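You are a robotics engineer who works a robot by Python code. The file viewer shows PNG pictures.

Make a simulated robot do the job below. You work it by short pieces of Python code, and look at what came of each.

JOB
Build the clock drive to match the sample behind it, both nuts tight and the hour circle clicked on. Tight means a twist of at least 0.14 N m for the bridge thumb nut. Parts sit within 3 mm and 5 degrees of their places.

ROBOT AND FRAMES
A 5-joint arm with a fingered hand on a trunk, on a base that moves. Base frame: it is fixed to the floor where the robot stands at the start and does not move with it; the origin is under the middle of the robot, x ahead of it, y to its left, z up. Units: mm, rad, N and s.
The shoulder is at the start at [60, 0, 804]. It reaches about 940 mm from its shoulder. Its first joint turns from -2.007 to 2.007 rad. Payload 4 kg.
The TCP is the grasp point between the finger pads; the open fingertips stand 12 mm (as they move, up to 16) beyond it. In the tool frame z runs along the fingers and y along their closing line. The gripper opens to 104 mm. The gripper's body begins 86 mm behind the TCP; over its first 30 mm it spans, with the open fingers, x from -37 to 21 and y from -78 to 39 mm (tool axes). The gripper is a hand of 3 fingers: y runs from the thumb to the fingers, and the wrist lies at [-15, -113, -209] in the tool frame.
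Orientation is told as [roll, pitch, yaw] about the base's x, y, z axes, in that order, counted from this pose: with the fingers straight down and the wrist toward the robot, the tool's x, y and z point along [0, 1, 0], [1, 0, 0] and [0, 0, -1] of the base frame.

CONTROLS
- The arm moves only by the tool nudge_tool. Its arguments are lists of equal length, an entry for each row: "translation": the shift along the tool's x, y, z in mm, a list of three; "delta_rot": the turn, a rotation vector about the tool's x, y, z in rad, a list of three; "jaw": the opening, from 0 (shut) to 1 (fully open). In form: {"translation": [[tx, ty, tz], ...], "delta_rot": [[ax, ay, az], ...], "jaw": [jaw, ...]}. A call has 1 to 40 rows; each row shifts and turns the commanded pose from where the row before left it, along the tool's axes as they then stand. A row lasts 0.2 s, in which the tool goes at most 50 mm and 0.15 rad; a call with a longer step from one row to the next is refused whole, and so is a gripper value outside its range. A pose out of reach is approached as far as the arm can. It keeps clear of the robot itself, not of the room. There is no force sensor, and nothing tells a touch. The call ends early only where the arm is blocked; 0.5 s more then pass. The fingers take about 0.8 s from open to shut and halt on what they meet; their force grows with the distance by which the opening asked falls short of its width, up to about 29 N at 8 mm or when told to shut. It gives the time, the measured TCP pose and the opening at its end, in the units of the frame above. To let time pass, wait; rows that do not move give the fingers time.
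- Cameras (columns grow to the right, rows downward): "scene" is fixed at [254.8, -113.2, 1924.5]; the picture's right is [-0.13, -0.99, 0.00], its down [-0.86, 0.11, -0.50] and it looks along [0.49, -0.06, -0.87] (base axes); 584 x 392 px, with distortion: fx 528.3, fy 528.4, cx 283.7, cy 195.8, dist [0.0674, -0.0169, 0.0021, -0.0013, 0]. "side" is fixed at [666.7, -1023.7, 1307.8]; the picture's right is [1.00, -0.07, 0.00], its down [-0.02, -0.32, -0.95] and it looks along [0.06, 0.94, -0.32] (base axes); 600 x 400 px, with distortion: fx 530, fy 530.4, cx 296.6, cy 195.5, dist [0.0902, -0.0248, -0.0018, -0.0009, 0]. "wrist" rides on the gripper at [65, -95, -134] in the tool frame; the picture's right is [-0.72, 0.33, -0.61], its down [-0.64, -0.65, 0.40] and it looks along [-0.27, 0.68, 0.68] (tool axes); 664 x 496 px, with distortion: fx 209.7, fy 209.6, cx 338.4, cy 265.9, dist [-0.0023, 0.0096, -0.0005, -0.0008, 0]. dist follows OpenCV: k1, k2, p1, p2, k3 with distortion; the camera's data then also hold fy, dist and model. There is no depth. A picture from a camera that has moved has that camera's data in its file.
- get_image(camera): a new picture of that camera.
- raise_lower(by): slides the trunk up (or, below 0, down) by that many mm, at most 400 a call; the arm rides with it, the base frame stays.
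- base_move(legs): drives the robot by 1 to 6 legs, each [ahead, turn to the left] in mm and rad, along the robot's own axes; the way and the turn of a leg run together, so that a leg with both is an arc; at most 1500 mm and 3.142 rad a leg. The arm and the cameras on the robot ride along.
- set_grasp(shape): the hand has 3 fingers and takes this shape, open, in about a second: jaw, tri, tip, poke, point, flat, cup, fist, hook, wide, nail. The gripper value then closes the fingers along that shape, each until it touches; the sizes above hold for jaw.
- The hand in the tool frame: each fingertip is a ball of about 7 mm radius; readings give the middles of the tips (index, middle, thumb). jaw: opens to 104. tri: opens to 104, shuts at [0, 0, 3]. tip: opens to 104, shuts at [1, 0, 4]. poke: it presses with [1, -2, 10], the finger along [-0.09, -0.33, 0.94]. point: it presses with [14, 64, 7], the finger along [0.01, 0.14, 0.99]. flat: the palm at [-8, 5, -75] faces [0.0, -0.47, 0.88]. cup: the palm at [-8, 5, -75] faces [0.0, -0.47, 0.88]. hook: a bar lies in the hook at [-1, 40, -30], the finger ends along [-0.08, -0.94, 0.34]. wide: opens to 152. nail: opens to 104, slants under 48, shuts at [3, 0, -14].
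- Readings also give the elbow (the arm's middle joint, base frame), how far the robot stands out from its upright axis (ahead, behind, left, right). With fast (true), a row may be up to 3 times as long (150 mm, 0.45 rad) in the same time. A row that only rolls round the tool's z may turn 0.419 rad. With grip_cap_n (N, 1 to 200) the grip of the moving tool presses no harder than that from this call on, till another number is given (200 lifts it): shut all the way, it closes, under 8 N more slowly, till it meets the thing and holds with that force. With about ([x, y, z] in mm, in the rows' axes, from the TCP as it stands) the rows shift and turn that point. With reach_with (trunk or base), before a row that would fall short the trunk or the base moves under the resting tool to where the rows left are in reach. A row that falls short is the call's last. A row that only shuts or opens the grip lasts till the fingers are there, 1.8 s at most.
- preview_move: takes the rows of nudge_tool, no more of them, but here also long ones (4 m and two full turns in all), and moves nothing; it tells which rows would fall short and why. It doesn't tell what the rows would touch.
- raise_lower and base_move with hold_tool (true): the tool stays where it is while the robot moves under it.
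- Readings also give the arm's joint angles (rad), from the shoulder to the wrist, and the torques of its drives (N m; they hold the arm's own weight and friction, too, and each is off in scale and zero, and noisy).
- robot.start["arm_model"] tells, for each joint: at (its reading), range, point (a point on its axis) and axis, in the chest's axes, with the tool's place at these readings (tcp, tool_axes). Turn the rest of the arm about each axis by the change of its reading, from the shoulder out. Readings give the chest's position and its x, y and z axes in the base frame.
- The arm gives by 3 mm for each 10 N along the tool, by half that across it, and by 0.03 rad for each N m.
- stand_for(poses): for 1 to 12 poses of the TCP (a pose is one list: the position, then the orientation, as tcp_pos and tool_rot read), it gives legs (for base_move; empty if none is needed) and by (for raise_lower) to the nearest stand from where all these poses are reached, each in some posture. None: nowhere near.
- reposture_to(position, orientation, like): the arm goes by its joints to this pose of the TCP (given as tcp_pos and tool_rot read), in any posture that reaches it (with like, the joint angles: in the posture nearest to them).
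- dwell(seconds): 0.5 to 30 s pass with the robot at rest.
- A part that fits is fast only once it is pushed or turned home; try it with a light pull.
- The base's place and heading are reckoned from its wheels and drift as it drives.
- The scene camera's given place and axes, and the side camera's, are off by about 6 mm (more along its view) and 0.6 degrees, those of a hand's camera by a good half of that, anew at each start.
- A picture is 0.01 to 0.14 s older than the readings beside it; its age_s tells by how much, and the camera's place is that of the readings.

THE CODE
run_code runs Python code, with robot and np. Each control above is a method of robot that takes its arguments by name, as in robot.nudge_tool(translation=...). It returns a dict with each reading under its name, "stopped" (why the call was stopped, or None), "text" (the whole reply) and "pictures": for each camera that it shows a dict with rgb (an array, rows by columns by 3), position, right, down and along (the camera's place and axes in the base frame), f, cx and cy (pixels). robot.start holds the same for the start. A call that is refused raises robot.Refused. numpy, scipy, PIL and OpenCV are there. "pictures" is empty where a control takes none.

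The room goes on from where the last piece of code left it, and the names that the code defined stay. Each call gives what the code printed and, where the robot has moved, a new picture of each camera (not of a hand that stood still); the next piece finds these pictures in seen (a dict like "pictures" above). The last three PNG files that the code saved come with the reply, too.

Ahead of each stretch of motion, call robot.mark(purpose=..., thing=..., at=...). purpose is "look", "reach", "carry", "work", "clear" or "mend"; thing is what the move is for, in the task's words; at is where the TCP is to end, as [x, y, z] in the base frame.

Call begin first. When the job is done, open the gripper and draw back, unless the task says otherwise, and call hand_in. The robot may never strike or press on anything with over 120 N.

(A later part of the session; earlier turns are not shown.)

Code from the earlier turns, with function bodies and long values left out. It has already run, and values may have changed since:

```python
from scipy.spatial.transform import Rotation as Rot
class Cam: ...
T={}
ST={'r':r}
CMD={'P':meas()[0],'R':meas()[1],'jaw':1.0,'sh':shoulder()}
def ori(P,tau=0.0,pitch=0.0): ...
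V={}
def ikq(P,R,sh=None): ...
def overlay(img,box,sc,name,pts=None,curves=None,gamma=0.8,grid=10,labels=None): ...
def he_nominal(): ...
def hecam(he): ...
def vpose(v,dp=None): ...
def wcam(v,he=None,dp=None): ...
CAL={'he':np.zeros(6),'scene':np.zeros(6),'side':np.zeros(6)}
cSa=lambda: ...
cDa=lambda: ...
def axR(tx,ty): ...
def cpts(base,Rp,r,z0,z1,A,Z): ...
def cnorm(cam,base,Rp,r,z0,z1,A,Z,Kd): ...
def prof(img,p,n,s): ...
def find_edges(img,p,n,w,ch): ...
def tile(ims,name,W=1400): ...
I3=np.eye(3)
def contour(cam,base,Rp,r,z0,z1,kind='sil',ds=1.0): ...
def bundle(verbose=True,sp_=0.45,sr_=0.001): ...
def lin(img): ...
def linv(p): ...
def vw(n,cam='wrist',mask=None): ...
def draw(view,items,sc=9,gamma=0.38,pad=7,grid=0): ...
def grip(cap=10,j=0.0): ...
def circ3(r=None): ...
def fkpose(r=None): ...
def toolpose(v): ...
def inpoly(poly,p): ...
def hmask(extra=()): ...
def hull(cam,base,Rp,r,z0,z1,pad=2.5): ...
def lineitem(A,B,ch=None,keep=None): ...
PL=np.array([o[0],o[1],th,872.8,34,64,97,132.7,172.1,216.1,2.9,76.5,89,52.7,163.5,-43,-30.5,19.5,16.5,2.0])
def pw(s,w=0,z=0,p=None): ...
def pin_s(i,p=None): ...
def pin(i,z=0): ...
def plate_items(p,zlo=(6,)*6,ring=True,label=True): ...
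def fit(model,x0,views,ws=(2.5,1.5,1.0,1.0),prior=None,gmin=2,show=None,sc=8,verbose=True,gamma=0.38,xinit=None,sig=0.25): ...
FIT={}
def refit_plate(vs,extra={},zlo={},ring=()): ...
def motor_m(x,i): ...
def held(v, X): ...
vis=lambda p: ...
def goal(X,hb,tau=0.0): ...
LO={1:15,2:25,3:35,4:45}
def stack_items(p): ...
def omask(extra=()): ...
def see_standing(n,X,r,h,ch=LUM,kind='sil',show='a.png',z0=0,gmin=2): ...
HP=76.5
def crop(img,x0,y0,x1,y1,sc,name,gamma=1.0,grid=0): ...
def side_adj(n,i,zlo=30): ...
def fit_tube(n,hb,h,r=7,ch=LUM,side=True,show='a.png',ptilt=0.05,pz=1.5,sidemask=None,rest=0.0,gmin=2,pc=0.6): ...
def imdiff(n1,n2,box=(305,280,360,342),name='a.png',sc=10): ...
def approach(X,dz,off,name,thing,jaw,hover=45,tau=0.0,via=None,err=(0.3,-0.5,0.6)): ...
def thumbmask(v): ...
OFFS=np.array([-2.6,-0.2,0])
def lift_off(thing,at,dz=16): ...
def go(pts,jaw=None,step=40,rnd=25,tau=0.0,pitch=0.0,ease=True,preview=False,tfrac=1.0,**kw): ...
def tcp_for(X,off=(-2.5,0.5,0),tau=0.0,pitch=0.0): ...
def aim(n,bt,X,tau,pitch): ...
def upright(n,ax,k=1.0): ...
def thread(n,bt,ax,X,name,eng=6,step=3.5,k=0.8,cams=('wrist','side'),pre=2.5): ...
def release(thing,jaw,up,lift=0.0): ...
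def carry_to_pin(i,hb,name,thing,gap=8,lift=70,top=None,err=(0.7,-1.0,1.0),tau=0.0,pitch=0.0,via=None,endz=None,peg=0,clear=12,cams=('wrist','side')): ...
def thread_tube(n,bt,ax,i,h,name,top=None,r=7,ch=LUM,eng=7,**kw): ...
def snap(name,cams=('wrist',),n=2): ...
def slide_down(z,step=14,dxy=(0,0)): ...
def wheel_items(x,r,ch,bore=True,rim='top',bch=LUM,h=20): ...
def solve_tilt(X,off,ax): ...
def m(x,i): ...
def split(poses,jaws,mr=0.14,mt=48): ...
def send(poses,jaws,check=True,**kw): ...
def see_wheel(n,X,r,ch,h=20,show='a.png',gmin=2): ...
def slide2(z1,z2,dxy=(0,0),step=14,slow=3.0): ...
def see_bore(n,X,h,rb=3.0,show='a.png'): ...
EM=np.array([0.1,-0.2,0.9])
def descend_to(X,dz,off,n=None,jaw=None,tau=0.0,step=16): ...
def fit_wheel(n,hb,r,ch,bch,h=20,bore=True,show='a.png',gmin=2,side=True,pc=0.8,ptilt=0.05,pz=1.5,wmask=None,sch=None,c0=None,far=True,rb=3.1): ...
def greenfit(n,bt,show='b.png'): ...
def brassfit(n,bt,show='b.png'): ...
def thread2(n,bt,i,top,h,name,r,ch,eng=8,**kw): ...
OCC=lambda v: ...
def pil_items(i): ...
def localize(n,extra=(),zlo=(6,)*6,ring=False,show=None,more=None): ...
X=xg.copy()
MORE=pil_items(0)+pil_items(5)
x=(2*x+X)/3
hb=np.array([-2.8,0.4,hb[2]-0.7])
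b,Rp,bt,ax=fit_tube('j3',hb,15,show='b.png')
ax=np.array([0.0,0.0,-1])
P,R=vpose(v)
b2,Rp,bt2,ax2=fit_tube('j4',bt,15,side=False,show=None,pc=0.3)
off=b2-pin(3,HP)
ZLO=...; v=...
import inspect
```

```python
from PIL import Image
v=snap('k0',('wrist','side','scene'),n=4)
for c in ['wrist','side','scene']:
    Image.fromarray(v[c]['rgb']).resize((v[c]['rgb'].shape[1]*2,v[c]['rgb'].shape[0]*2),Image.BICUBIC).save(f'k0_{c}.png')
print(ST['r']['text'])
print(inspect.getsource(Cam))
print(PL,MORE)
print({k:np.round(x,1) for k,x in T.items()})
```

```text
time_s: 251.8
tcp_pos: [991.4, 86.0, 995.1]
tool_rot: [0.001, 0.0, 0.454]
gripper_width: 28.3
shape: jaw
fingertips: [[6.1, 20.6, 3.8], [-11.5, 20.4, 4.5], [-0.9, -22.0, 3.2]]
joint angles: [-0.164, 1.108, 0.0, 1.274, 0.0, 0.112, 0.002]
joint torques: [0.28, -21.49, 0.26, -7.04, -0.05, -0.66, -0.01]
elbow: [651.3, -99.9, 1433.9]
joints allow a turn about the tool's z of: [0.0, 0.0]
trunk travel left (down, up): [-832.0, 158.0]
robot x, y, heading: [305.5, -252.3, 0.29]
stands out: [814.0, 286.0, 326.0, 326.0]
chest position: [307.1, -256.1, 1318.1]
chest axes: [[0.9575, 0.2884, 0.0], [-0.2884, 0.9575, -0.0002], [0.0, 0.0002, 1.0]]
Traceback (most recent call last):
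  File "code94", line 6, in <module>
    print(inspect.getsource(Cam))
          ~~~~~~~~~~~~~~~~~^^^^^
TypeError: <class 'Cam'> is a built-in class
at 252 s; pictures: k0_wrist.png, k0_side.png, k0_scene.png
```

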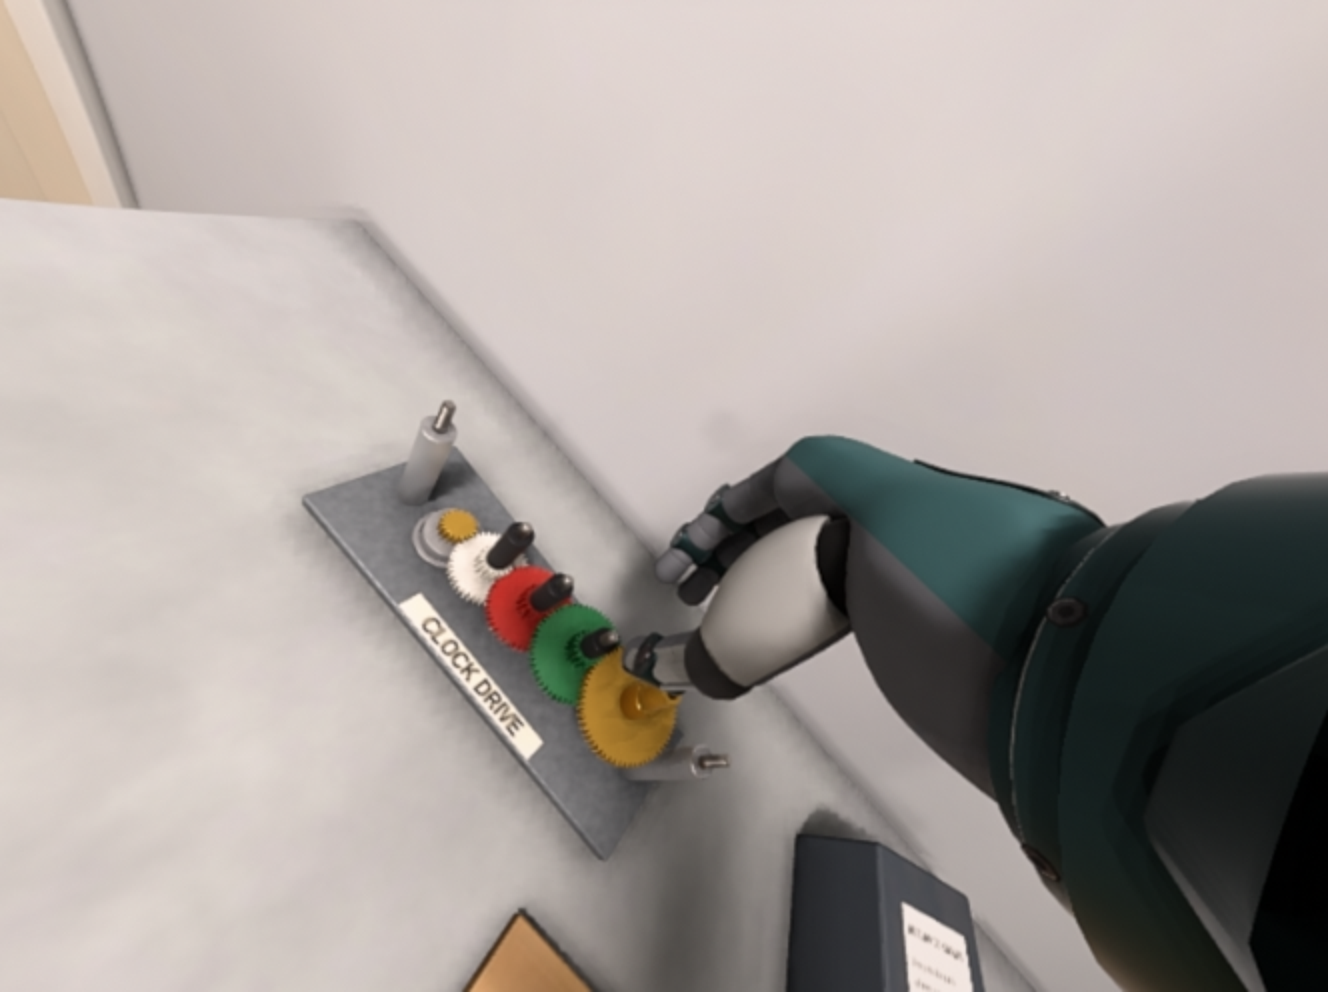

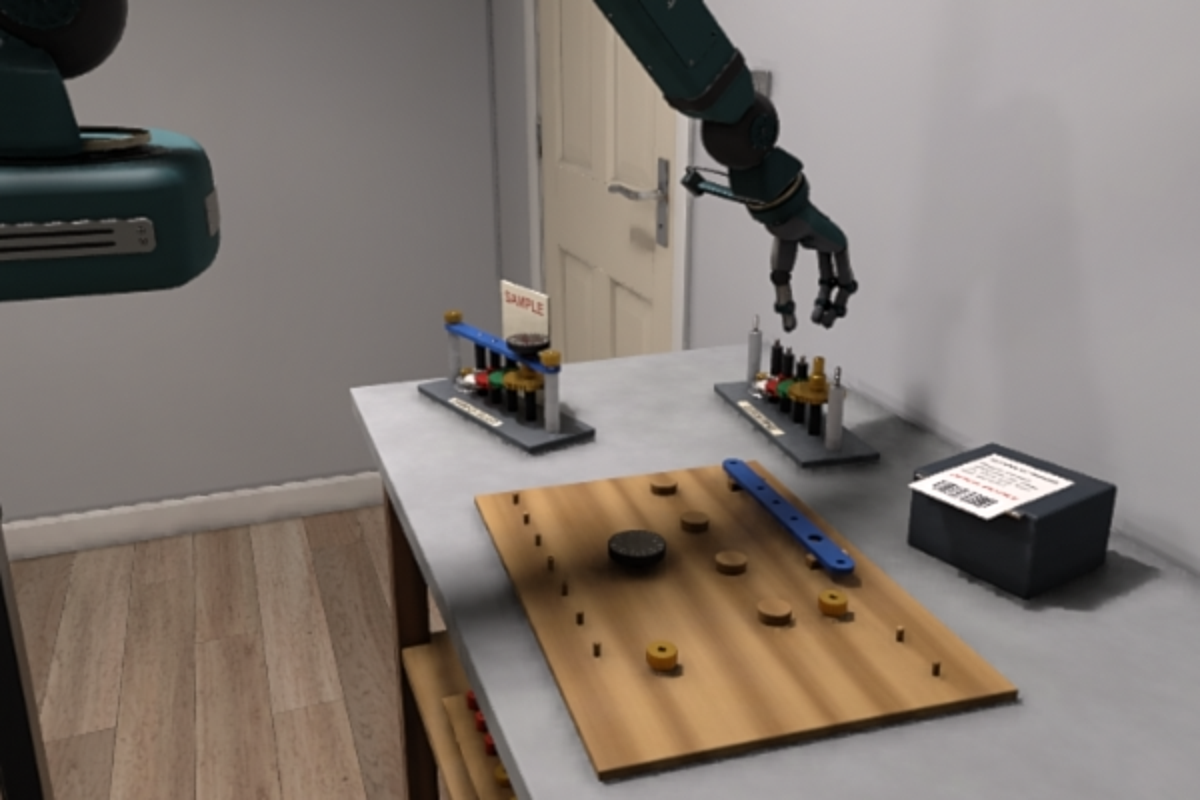

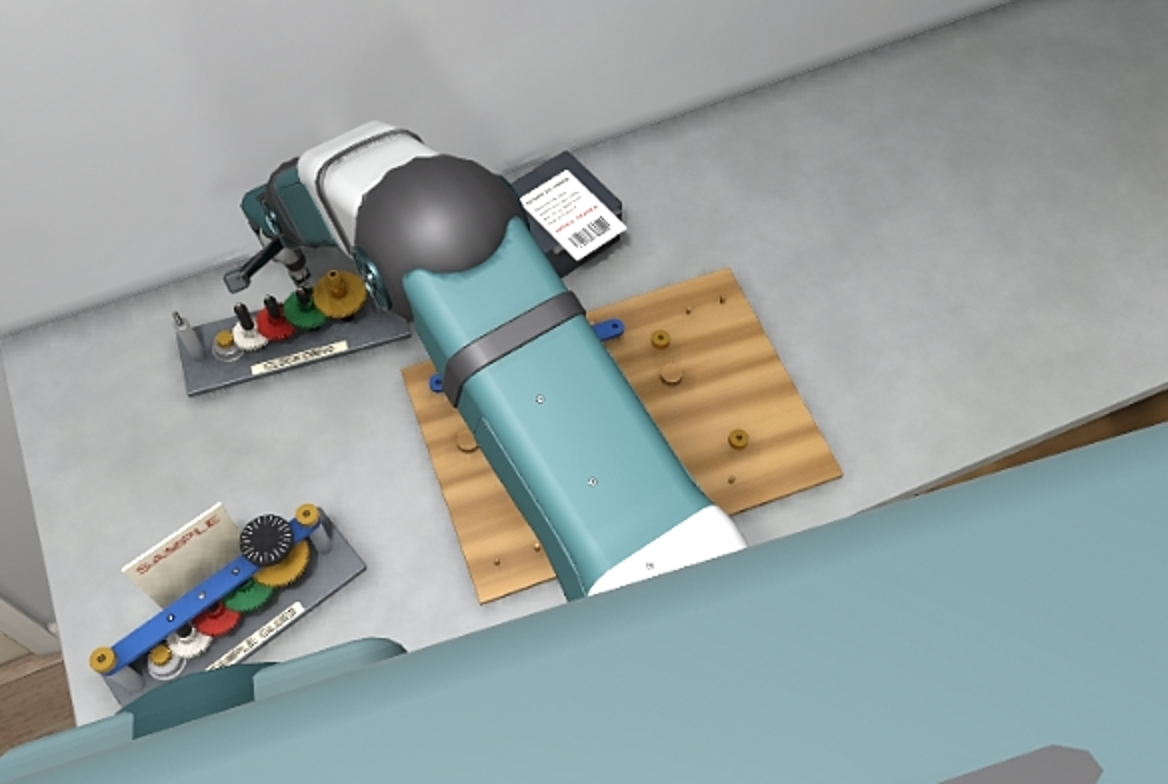

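```python
p=robot.start['pictures']
for c in p: Image.fromarray(p[c]['rgb']).resize((p[c]['rgb'].shape[1]*2,p[c]['rgb'].shape[0]*2),Image.BICUBIC).save(f's_{c}.png')
print(robot.start['text'][:1500])
```

```text
time_s: 0.0
tcp_pos: [176.4, -248.4, 1202.7]
tool_rot: [0.004, 0.002, -1.197]
gripper_width: 103.7
shape: jaw
fingertips: [[5.7, 58.1, 2.6], [-11.0, 58.9, 3.7], [0.0, -59.4, 2.6]]
joint angles: [1.192, -0.311, 0.0, 1.112, 0.0, 1.693, 0.007]
joint torques: [-0.13, -1.76, 0.24, -5.5, -0.03, -0.76, 0.02]
elbow: [33.8, 62.9, 1138.8]
trunk travel left (down, up): [-317.0, 673.0]
robot x, y, heading: [1.1, 2.4, -0.002]
stands out: [286.0, 286.0, 326.0, 327.0]
chest position: [0.2, 0.4, 804.6]
chest axes: [[1.0, 0.0, 0.0], [0.0, 1.0, -0.0001], [0.0, 0.0001, 1.0]]
at 252 s; pictures: s_scene.png, s_wrist.png, s_side.png
```

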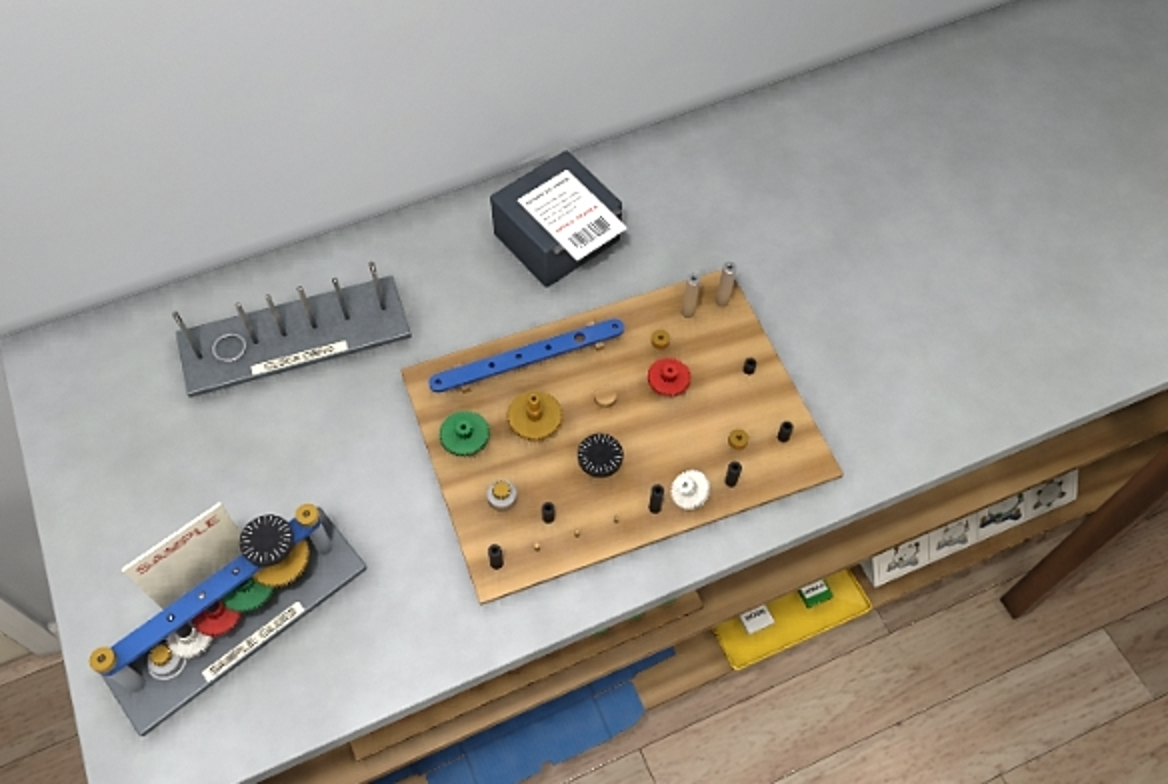

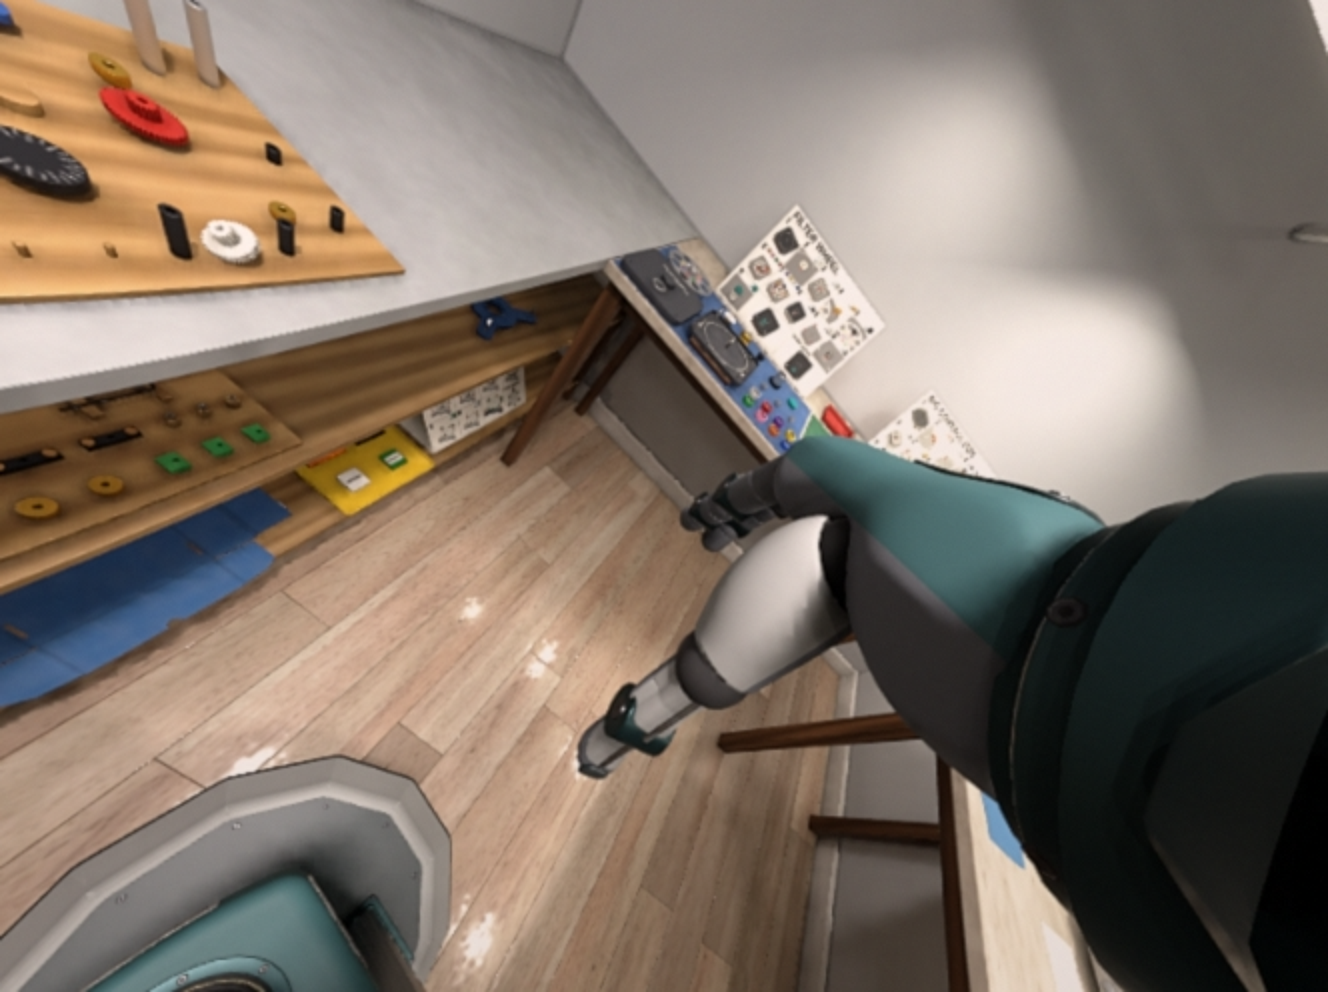

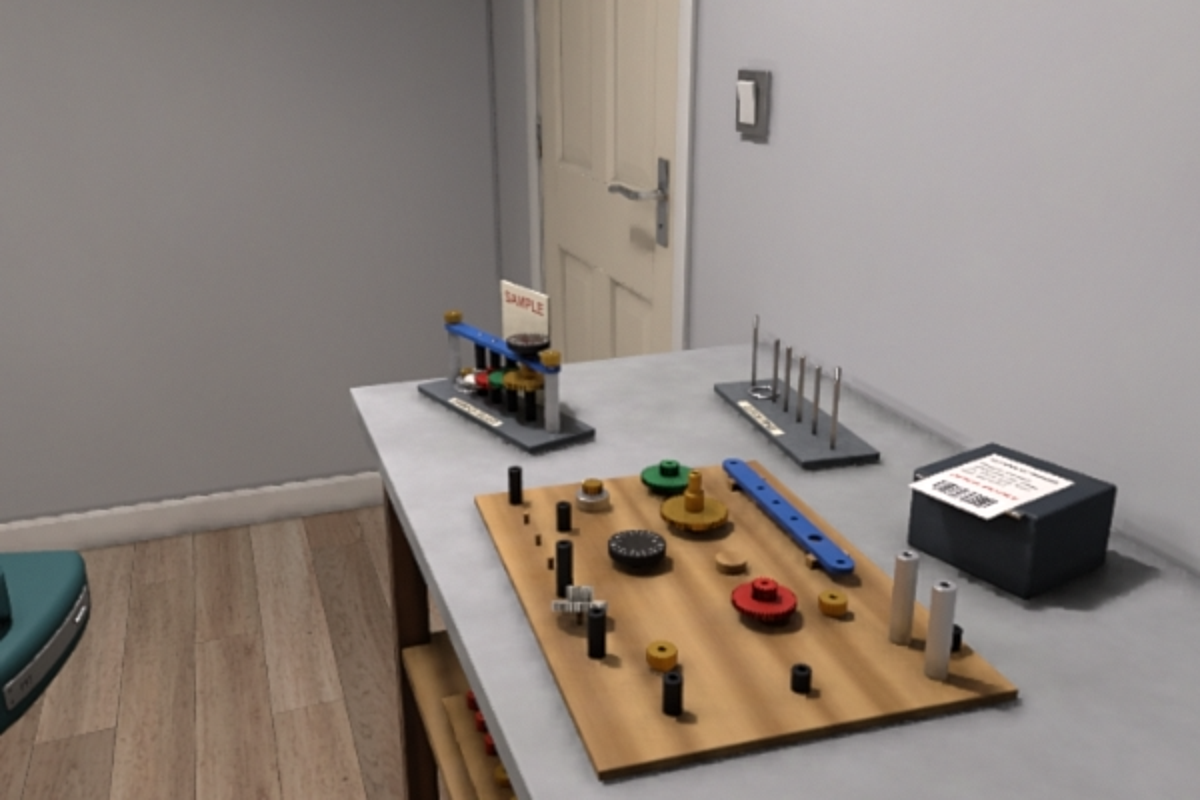

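```python
c0=Cam(robot.start['pictures']['wrist'])
print(c0.C)
pts=np.array([(0,937),(70,868),(207,787),(332,756),(412,778),(452,835),(450,915),(425,985)])/2
for z in (150,200,250,300):
    X=np.array([c0.atz(p,z) for p in pts]); print(z,np.round(np.hypot(X[:,0],X[:,1])),np.round(np.degrees(np.arctan2(X[:,1],X[:,0]))))
# bridge model: x = centre(3, top face), yaw, roll (about long axis), tilt (about normal)
BS=[0,64,97,133,172,216]
def brpose(x):
    R=Rot.from_euler('z',x[3]).as_matrix()@Rot.from_rotvec([x[5],0,0]).as_matrix()@Rot.from_rotvec([0,x[4],0]).as_matrix()
    return np.array(x[:3]),R   # local x = normal (w), local y = to the left (-s), z up
BLUE=np.array([-0.6,-0.1,0.7])
def br_items(c,R,cam,hw=10.5,th=6,rh=3.4,rb=6.6,ext=0,holes=True,ch=None):
    q=lambda s,w,z: c+R@np.array([w,108-s,z])
    cl=R.T@(cam.C-c); near=np.sign(cl[0]); it=[]
    for a,b in ((0,72),(72,144),(144,216)):
        it.append(lineitem(q(a,-near*hw,0),q(b,-near*hw,0),ch))
        it.append(lineitem(q(a,near*hw,-th if abs(cl[0])>hw else 0),q(b,near*hw,-th if abs(cl[0])>hw else 0),ch))
    if holes:
        for i,s in enumerate(BS): it.append((q(s,0,0),R,rb if i==4 else rh,-1e-3,0,'top',ch))
    return it
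c=(T['brL']+T['brR'])/2; XB=np.r_[c[:2],884.2,np.radians(12.4),0,0]
ims=[]
for n in V:
    if 'wrist' not in V[n]: continue
    cam=wcam(V[n]); p=cam.proj(np.array([T['brL'],T['brR']])); d=np.linalg.norm(cam.C-XB[:3])
    if (p>0).all() and (p[:,0]<664).all() and (p[:,1]<496).all() and ((XB[:3]-cam.C)@cam.R[2])>50 and d<300: print(n,p.round().tolist(),round(d))
```

```text
[ 201.4 -137.8 1337.5]
150 [284. 293. 290. 290. 292. 295. 290. 285.] [  28.   15.  -11.  -43.  -75. -105. -132. -151.]
200 [277. 288. 287. 288. 288. 287. 276. 268.] [  26.   14.  -12.  -43.  -74. -103. -130. -149.]
250 [270. 282. 284. 286. 283. 278. 263. 252.] [  24.   12.  -13.  -43.  -72. -101. -127. -147.]
300 [264. 277. 282. 284. 279. 270. 251. 237.] [  22.   10.  -13.  -42.  -71.  -99. -125. -144.]
n2 [[348.0, 259.0], [456.0, 373.0]] 282
q1 [[261.0, 230.0], [381.0, 322.0]] 289
q2 [[282.0, 200.0], [414.0, 311.0]] 249
at 252 s; pictures: none, as the robot has not moved
```

```python
vs=['n2','q1','q2']
views=[vw(n,mask=omask()) for n in vs]+[vw('scene'),vw('side')]
def model(x,i):
    c,R=brpose(np.r_[x[:4],0,0]); return br_items(c,R,views[i][0],hw=x[4],th=x[5],rh=x[6],rb=x[7],holes=True)
x,sd=fit(model,np.r_[XB[:4],10.5,6,3.4,6.6],views,ws=(2,1.5,1),prior=[2,2,1,0.02,1.5,0.5,0.5,0.7],show='a.png',sc=5,gmin=2)
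print(np.degrees(x[3]))
ims=[]
for n in vs:
    p=wcam(V[n]).proj(np.array([T['brL'],T['brR']])); lo=(p.min(0)-15).astype(int); hi=(p.max(0)+15).astype(int)
    ims.append(crop(V[n]['wrist']['avg'],*lo,*hi,4,None,0.8))
tile(ims,'b.png')
```

```text
fit [911.612, -160.466, 884.005, 0.215, 11.164, 5.866, 3.563, 6.481] sd [0.101, 0.078, 0.082, 0.001, 0.098, 0.183, 0.064, 0.119] n 764 med 0.16
12.32222737606387
at 252 s; pictures: a.png, b.png
```

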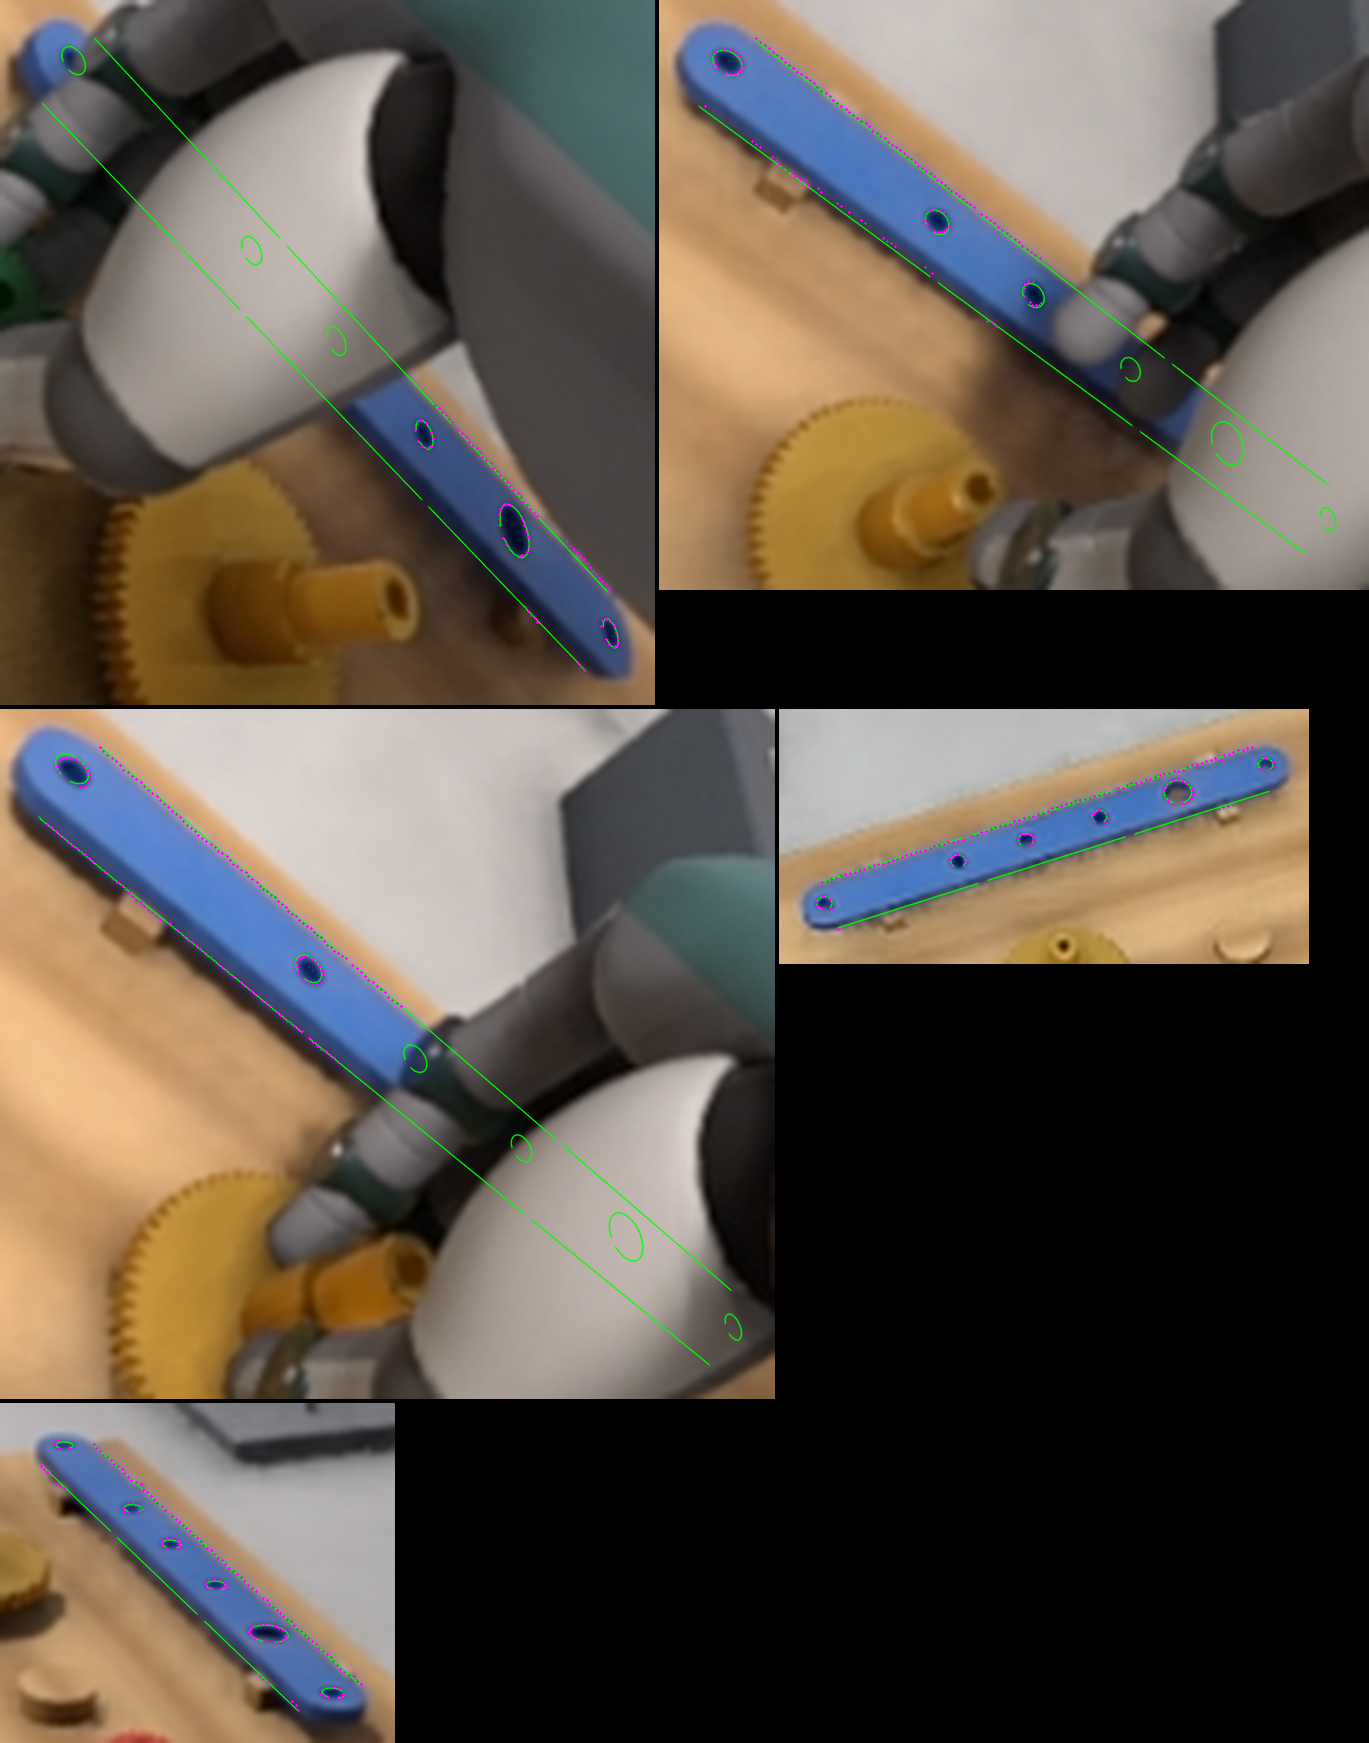

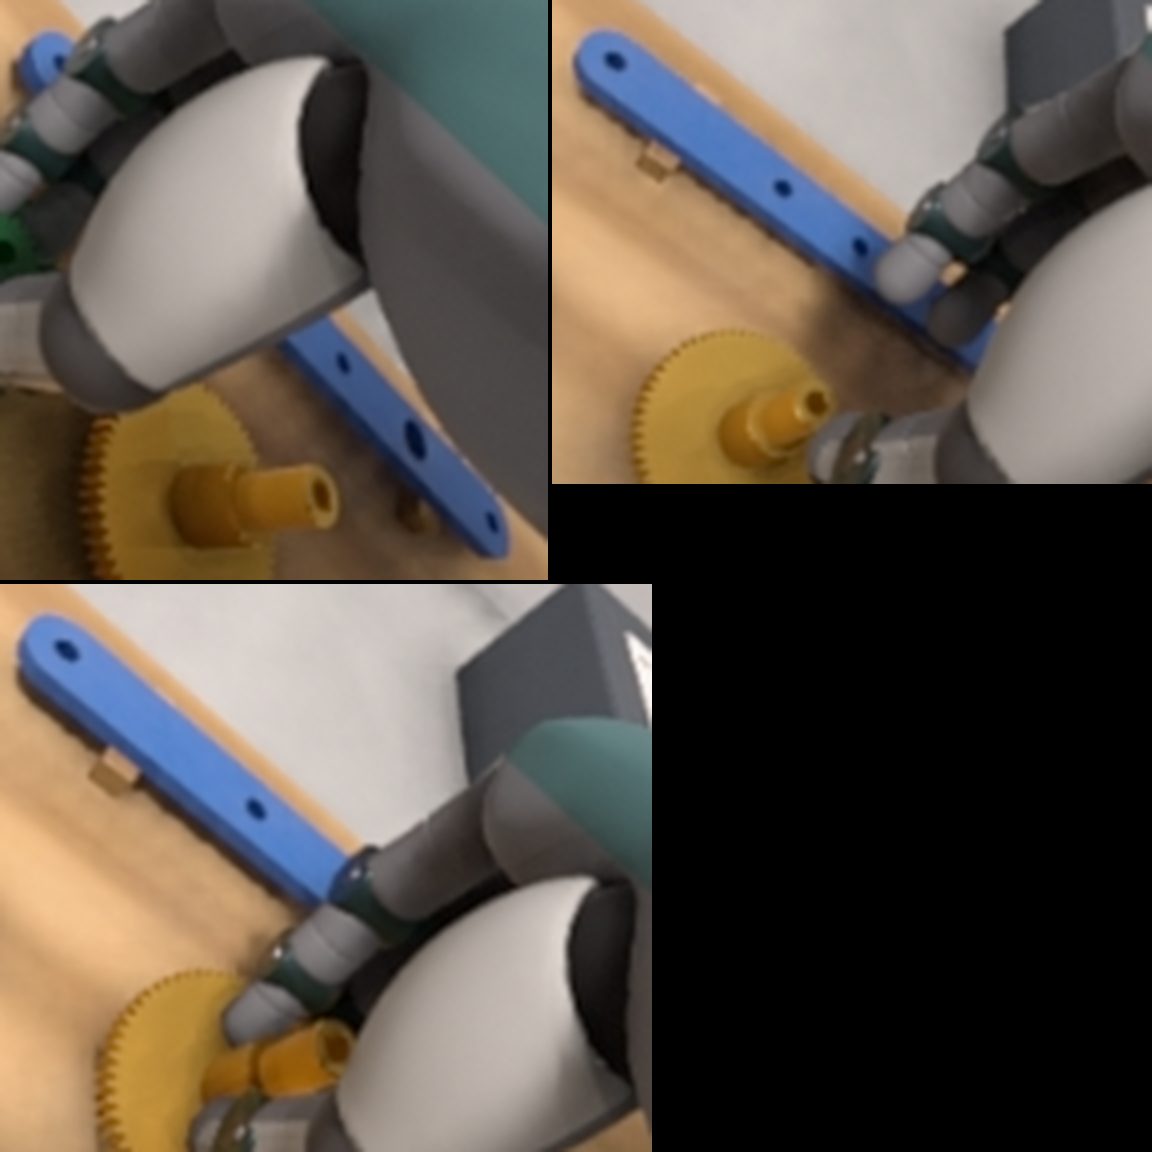

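```python
XB=np.r_[x[:4],0,0]; BW=11.2
Xg=XB[:3]+[0,0,-3.0]; OFFB=np.array([-2.0,0.0,3.9])
for t in (-1.5,-2,-2.2,-2.5):
    G=tcp_for(Xg,OFFB,np.radians(t)); R=ori(G,np.radians(t)); print(t,G,np.degrees(np.arctan2(R[1,1],R[0,1])))
```

```text
-1.5 [ 911.29 -158.39  884.85] 8.916714713226982
-2 [ 911.25 -158.36  884.83] 9.636223014115563
-2.2 [ 911.24 -158.35  884.83] 9.923834191785113
-2.5 [ 911.22 -158.33  884.81] 10.354994542898675
at 252 s; pictures: none, as the robot has not moved
```

```python
TAU=np.radians(-3.8)
G=tcp_for(Xg,OFFB,TAU); R=ori(G,TAU); print(G,np.degrees(np.arctan2(R[1,1],R[0,1])))
v=approach(Xg,0,OFFB,'br0','bridge',0.38,hover=42,tau=TAU,via=[[950,-50,1000]])
views=[vw('br0',mask=omask())]
def model(x,i):
    c,R=brpose(np.r_[x[:4],0,0]); return br_items(c,R,views[i][0],hw=BW,th=6,rh=3.55,rb=6.5)
x,sd=fit(model,XB[:4],views,ws=(2.5,1.5,1),prior=[2,2,0.6,0.02],show='a.png',sc=5,gmin=2)
print(x-XB[:4],v['r']['fingertips'])
```

```text
[ 911.13 -158.26  884.76] 12.218549981971767
t 254.0 tcp [ 911.2 -157.4  925. ] err [ 0.37  0.36 -1.16] rot err(deg) [-0.22  0.02  0.08] w 38.6 stop None
err [ 0.14  0.14 -0.61]
fit [911.761, -160.25, 883.531, 0.216] sd [0.125, 0.063, 0.197, 0.001] n 319 med 0.12
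[ 0.15  0.22 -0.47  0.  ] [[6.1, 26.7, 3.8], [-10.8, 26.9, 3.7], [-0.2, -26.9, 2.9]]
at 254 s; pictures: scene, wrist, side, a.png
```

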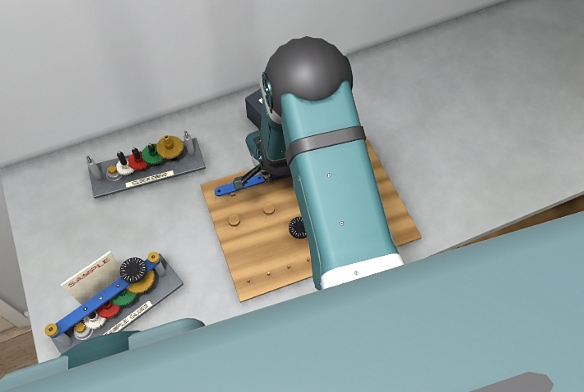

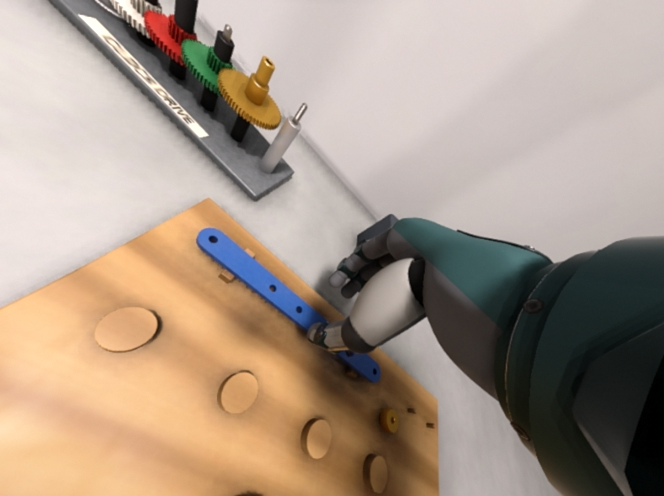

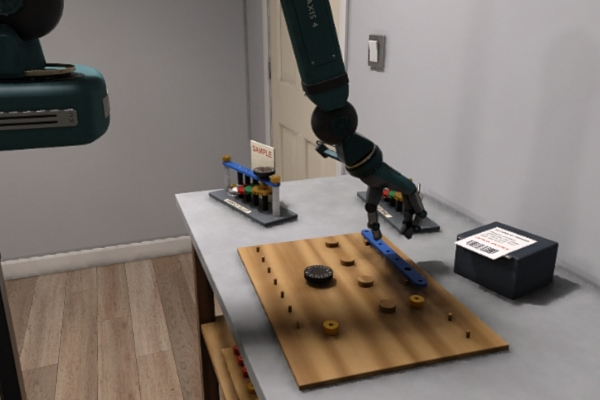

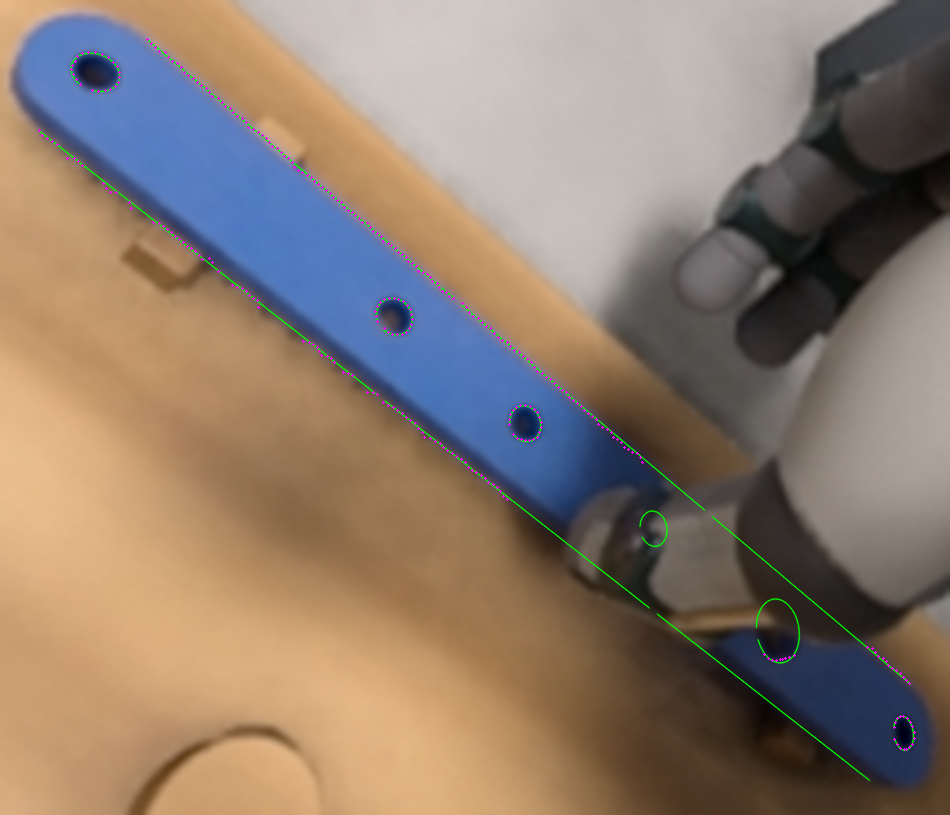

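```python
Xg=np.array([911.7,-160.35,880.8]); OFFB=np.array([-2.0,0.0,3.5])
print(EM)
descend_to(Xg,0,OFFB,jaw=0.32,tau=TAU)
v=snap('br1',('wrist','side'))
def model(x,i):
    c,R=brpose(np.r_[x[:4],0,0]); return br_items(c,R,views[i][0],hw=BW,th=6,rh=3.55,rb=6.5)
views=[vw('br1',mask=omask())]
x,sd=fit(model,XB[:4],views,ws=(2.5,1.5,1),prior=[2,2,0.6,0.02],show='a.png',sc=5,gmin=2)
print(x-XB[:4],v['r']['fingertips']); P,R=vpose(v); print('mid in tool',held(v,x[:3]-[0,0,3]),'tips z',[(P+R@np.array(t))[2].round(1) for t in v['r']['fingertips']])
```

```text
[ 0.1 -0.2  0.9]
t 255.5 tcp [ 911.5 -157.8  884.3] err [0.37 0.17 1.04] rot err(deg) [-0.23 -0.04  0.  ] w 33.7 stop None
fit [911.525, -161.28, 883.228, 0.216] sd [0.141, 0.064, 0.171, 0.001] n 380 med 0.2
[-0.09 -0.81 -0.78  0.  ] [[5.7, 23.8, 4.4], [-11.3, 23.3, 4.1], [-0.2, -25.0, 3.8]]
mid in tool [-3.32 -0.39  3.96] tips z [np.float64(879.3), np.float64(880.7), np.float64(880.1)]
at 255 s; pictures: scene, wrist, side, a.png
```

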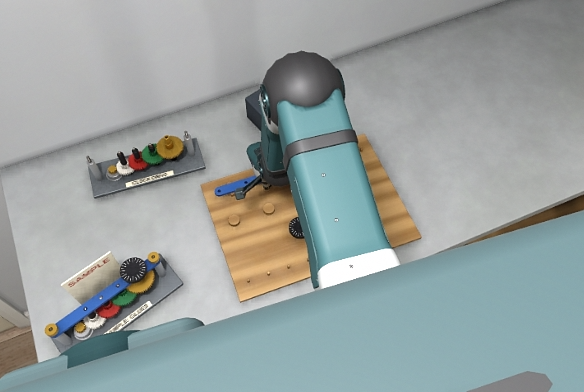

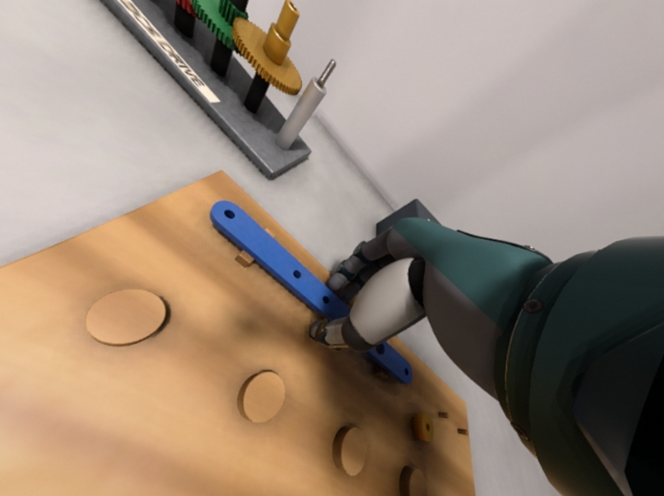

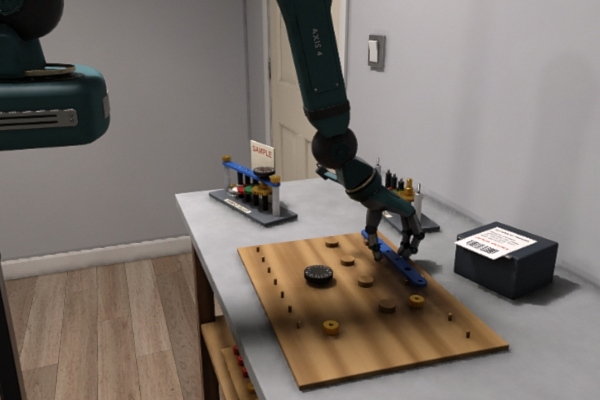

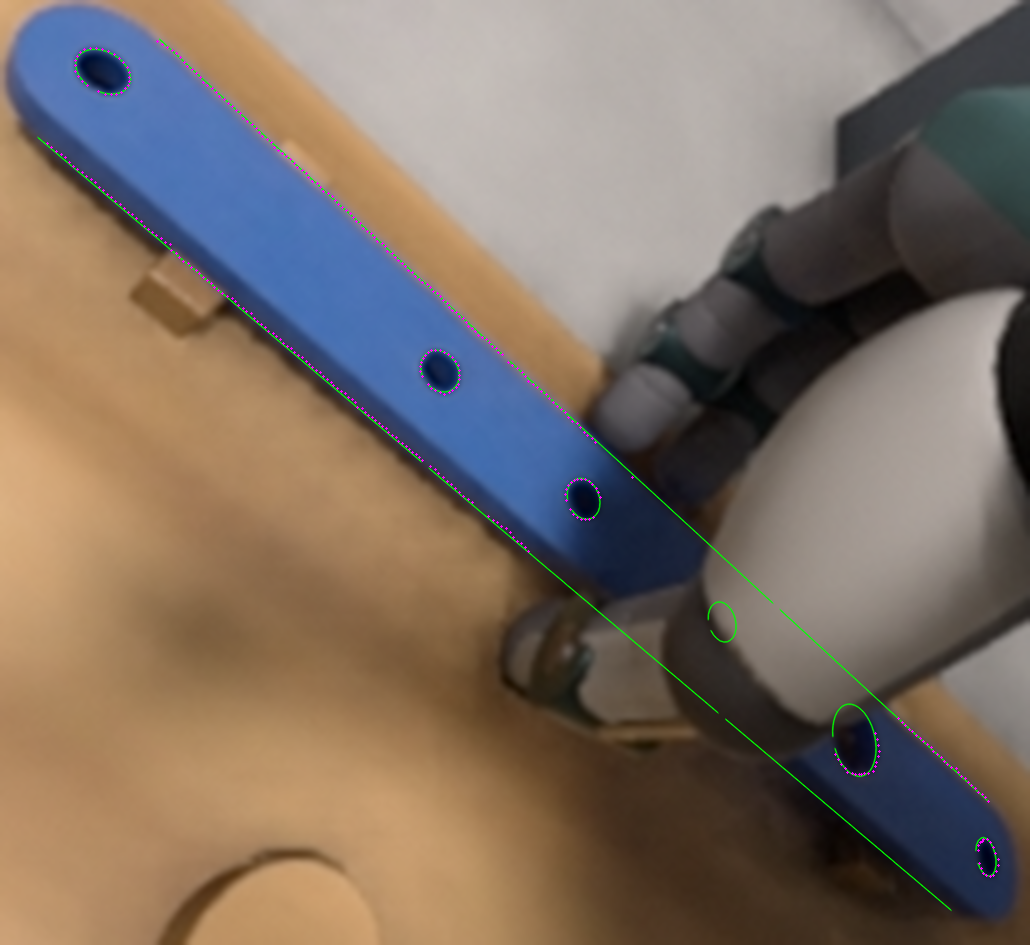

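```python
grip(14)
def fit_bridge(n,x0,show='a.png',extra=(),side=False,prior=(2,2,1.5,0.03,0.06,0.03),ws=(2.5,1.5,1),sidemask=None):
    v=V[n]; views=[vw(n,mask=omask(extra))]+([vw(n,'side',mask=sidemask)] if side else [])
    def model(x,i):
        c,R=brpose(x); return br_items(c,R,views[i][0],hw=BW,th=6,rh=3.55,rb=6.5)
    x,sd=fit(model,x0,views,ws=ws,prior=list(prior),show=show,sc=5,gmin=2,verbose=False)
    c,R=brpose(x); P,Rt=vpose(v)
    print('bridge',x[:3],'yaw,roll,tilt',np.degrees(x[3:]),'sd',sd[:3],np.degrees(sd[3:]),FIT); print(' in tool',Rt.T@(c-P),'long axis',np.degrees(Rt.T@R[:,1]),'normal',np.degrees(Rt.T@R[:,0]))
    return x,(Rt.T@(c-P),Rt.T@R)
v=snap('br2',('wrist','side'))
xb,HB=fit_bridge('br2',np.r_[x,0,0])
```

```text
t 256.9 tcp [ 911.4 -157.7  884. ] err [0.27 0.27 0.74] rot err(deg) [-0.23 -0.04  0.  ] w 16.8 stop None
[[6.2, 15.6, 3.1], [-10.6, 15.6, 4.0], [-0.8, -15.7, 3.5]]
bridge [ 908.57 -160.91  886.17] yaw,roll,tilt [ 12.47 -12.41   0.91] sd [0.2  0.16 0.37] [0.17 1.41 0.2 ] {'n': 300, 'med': np.float64(0.16861499439270275)}
 in tool [-3.1  -3.25 -2.15] long axis [57.1  -0.18 -4.71] normal [ -0.82  55.99 -12.11]
at 257 s; pictures: scene, wrist, side, a.png
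```

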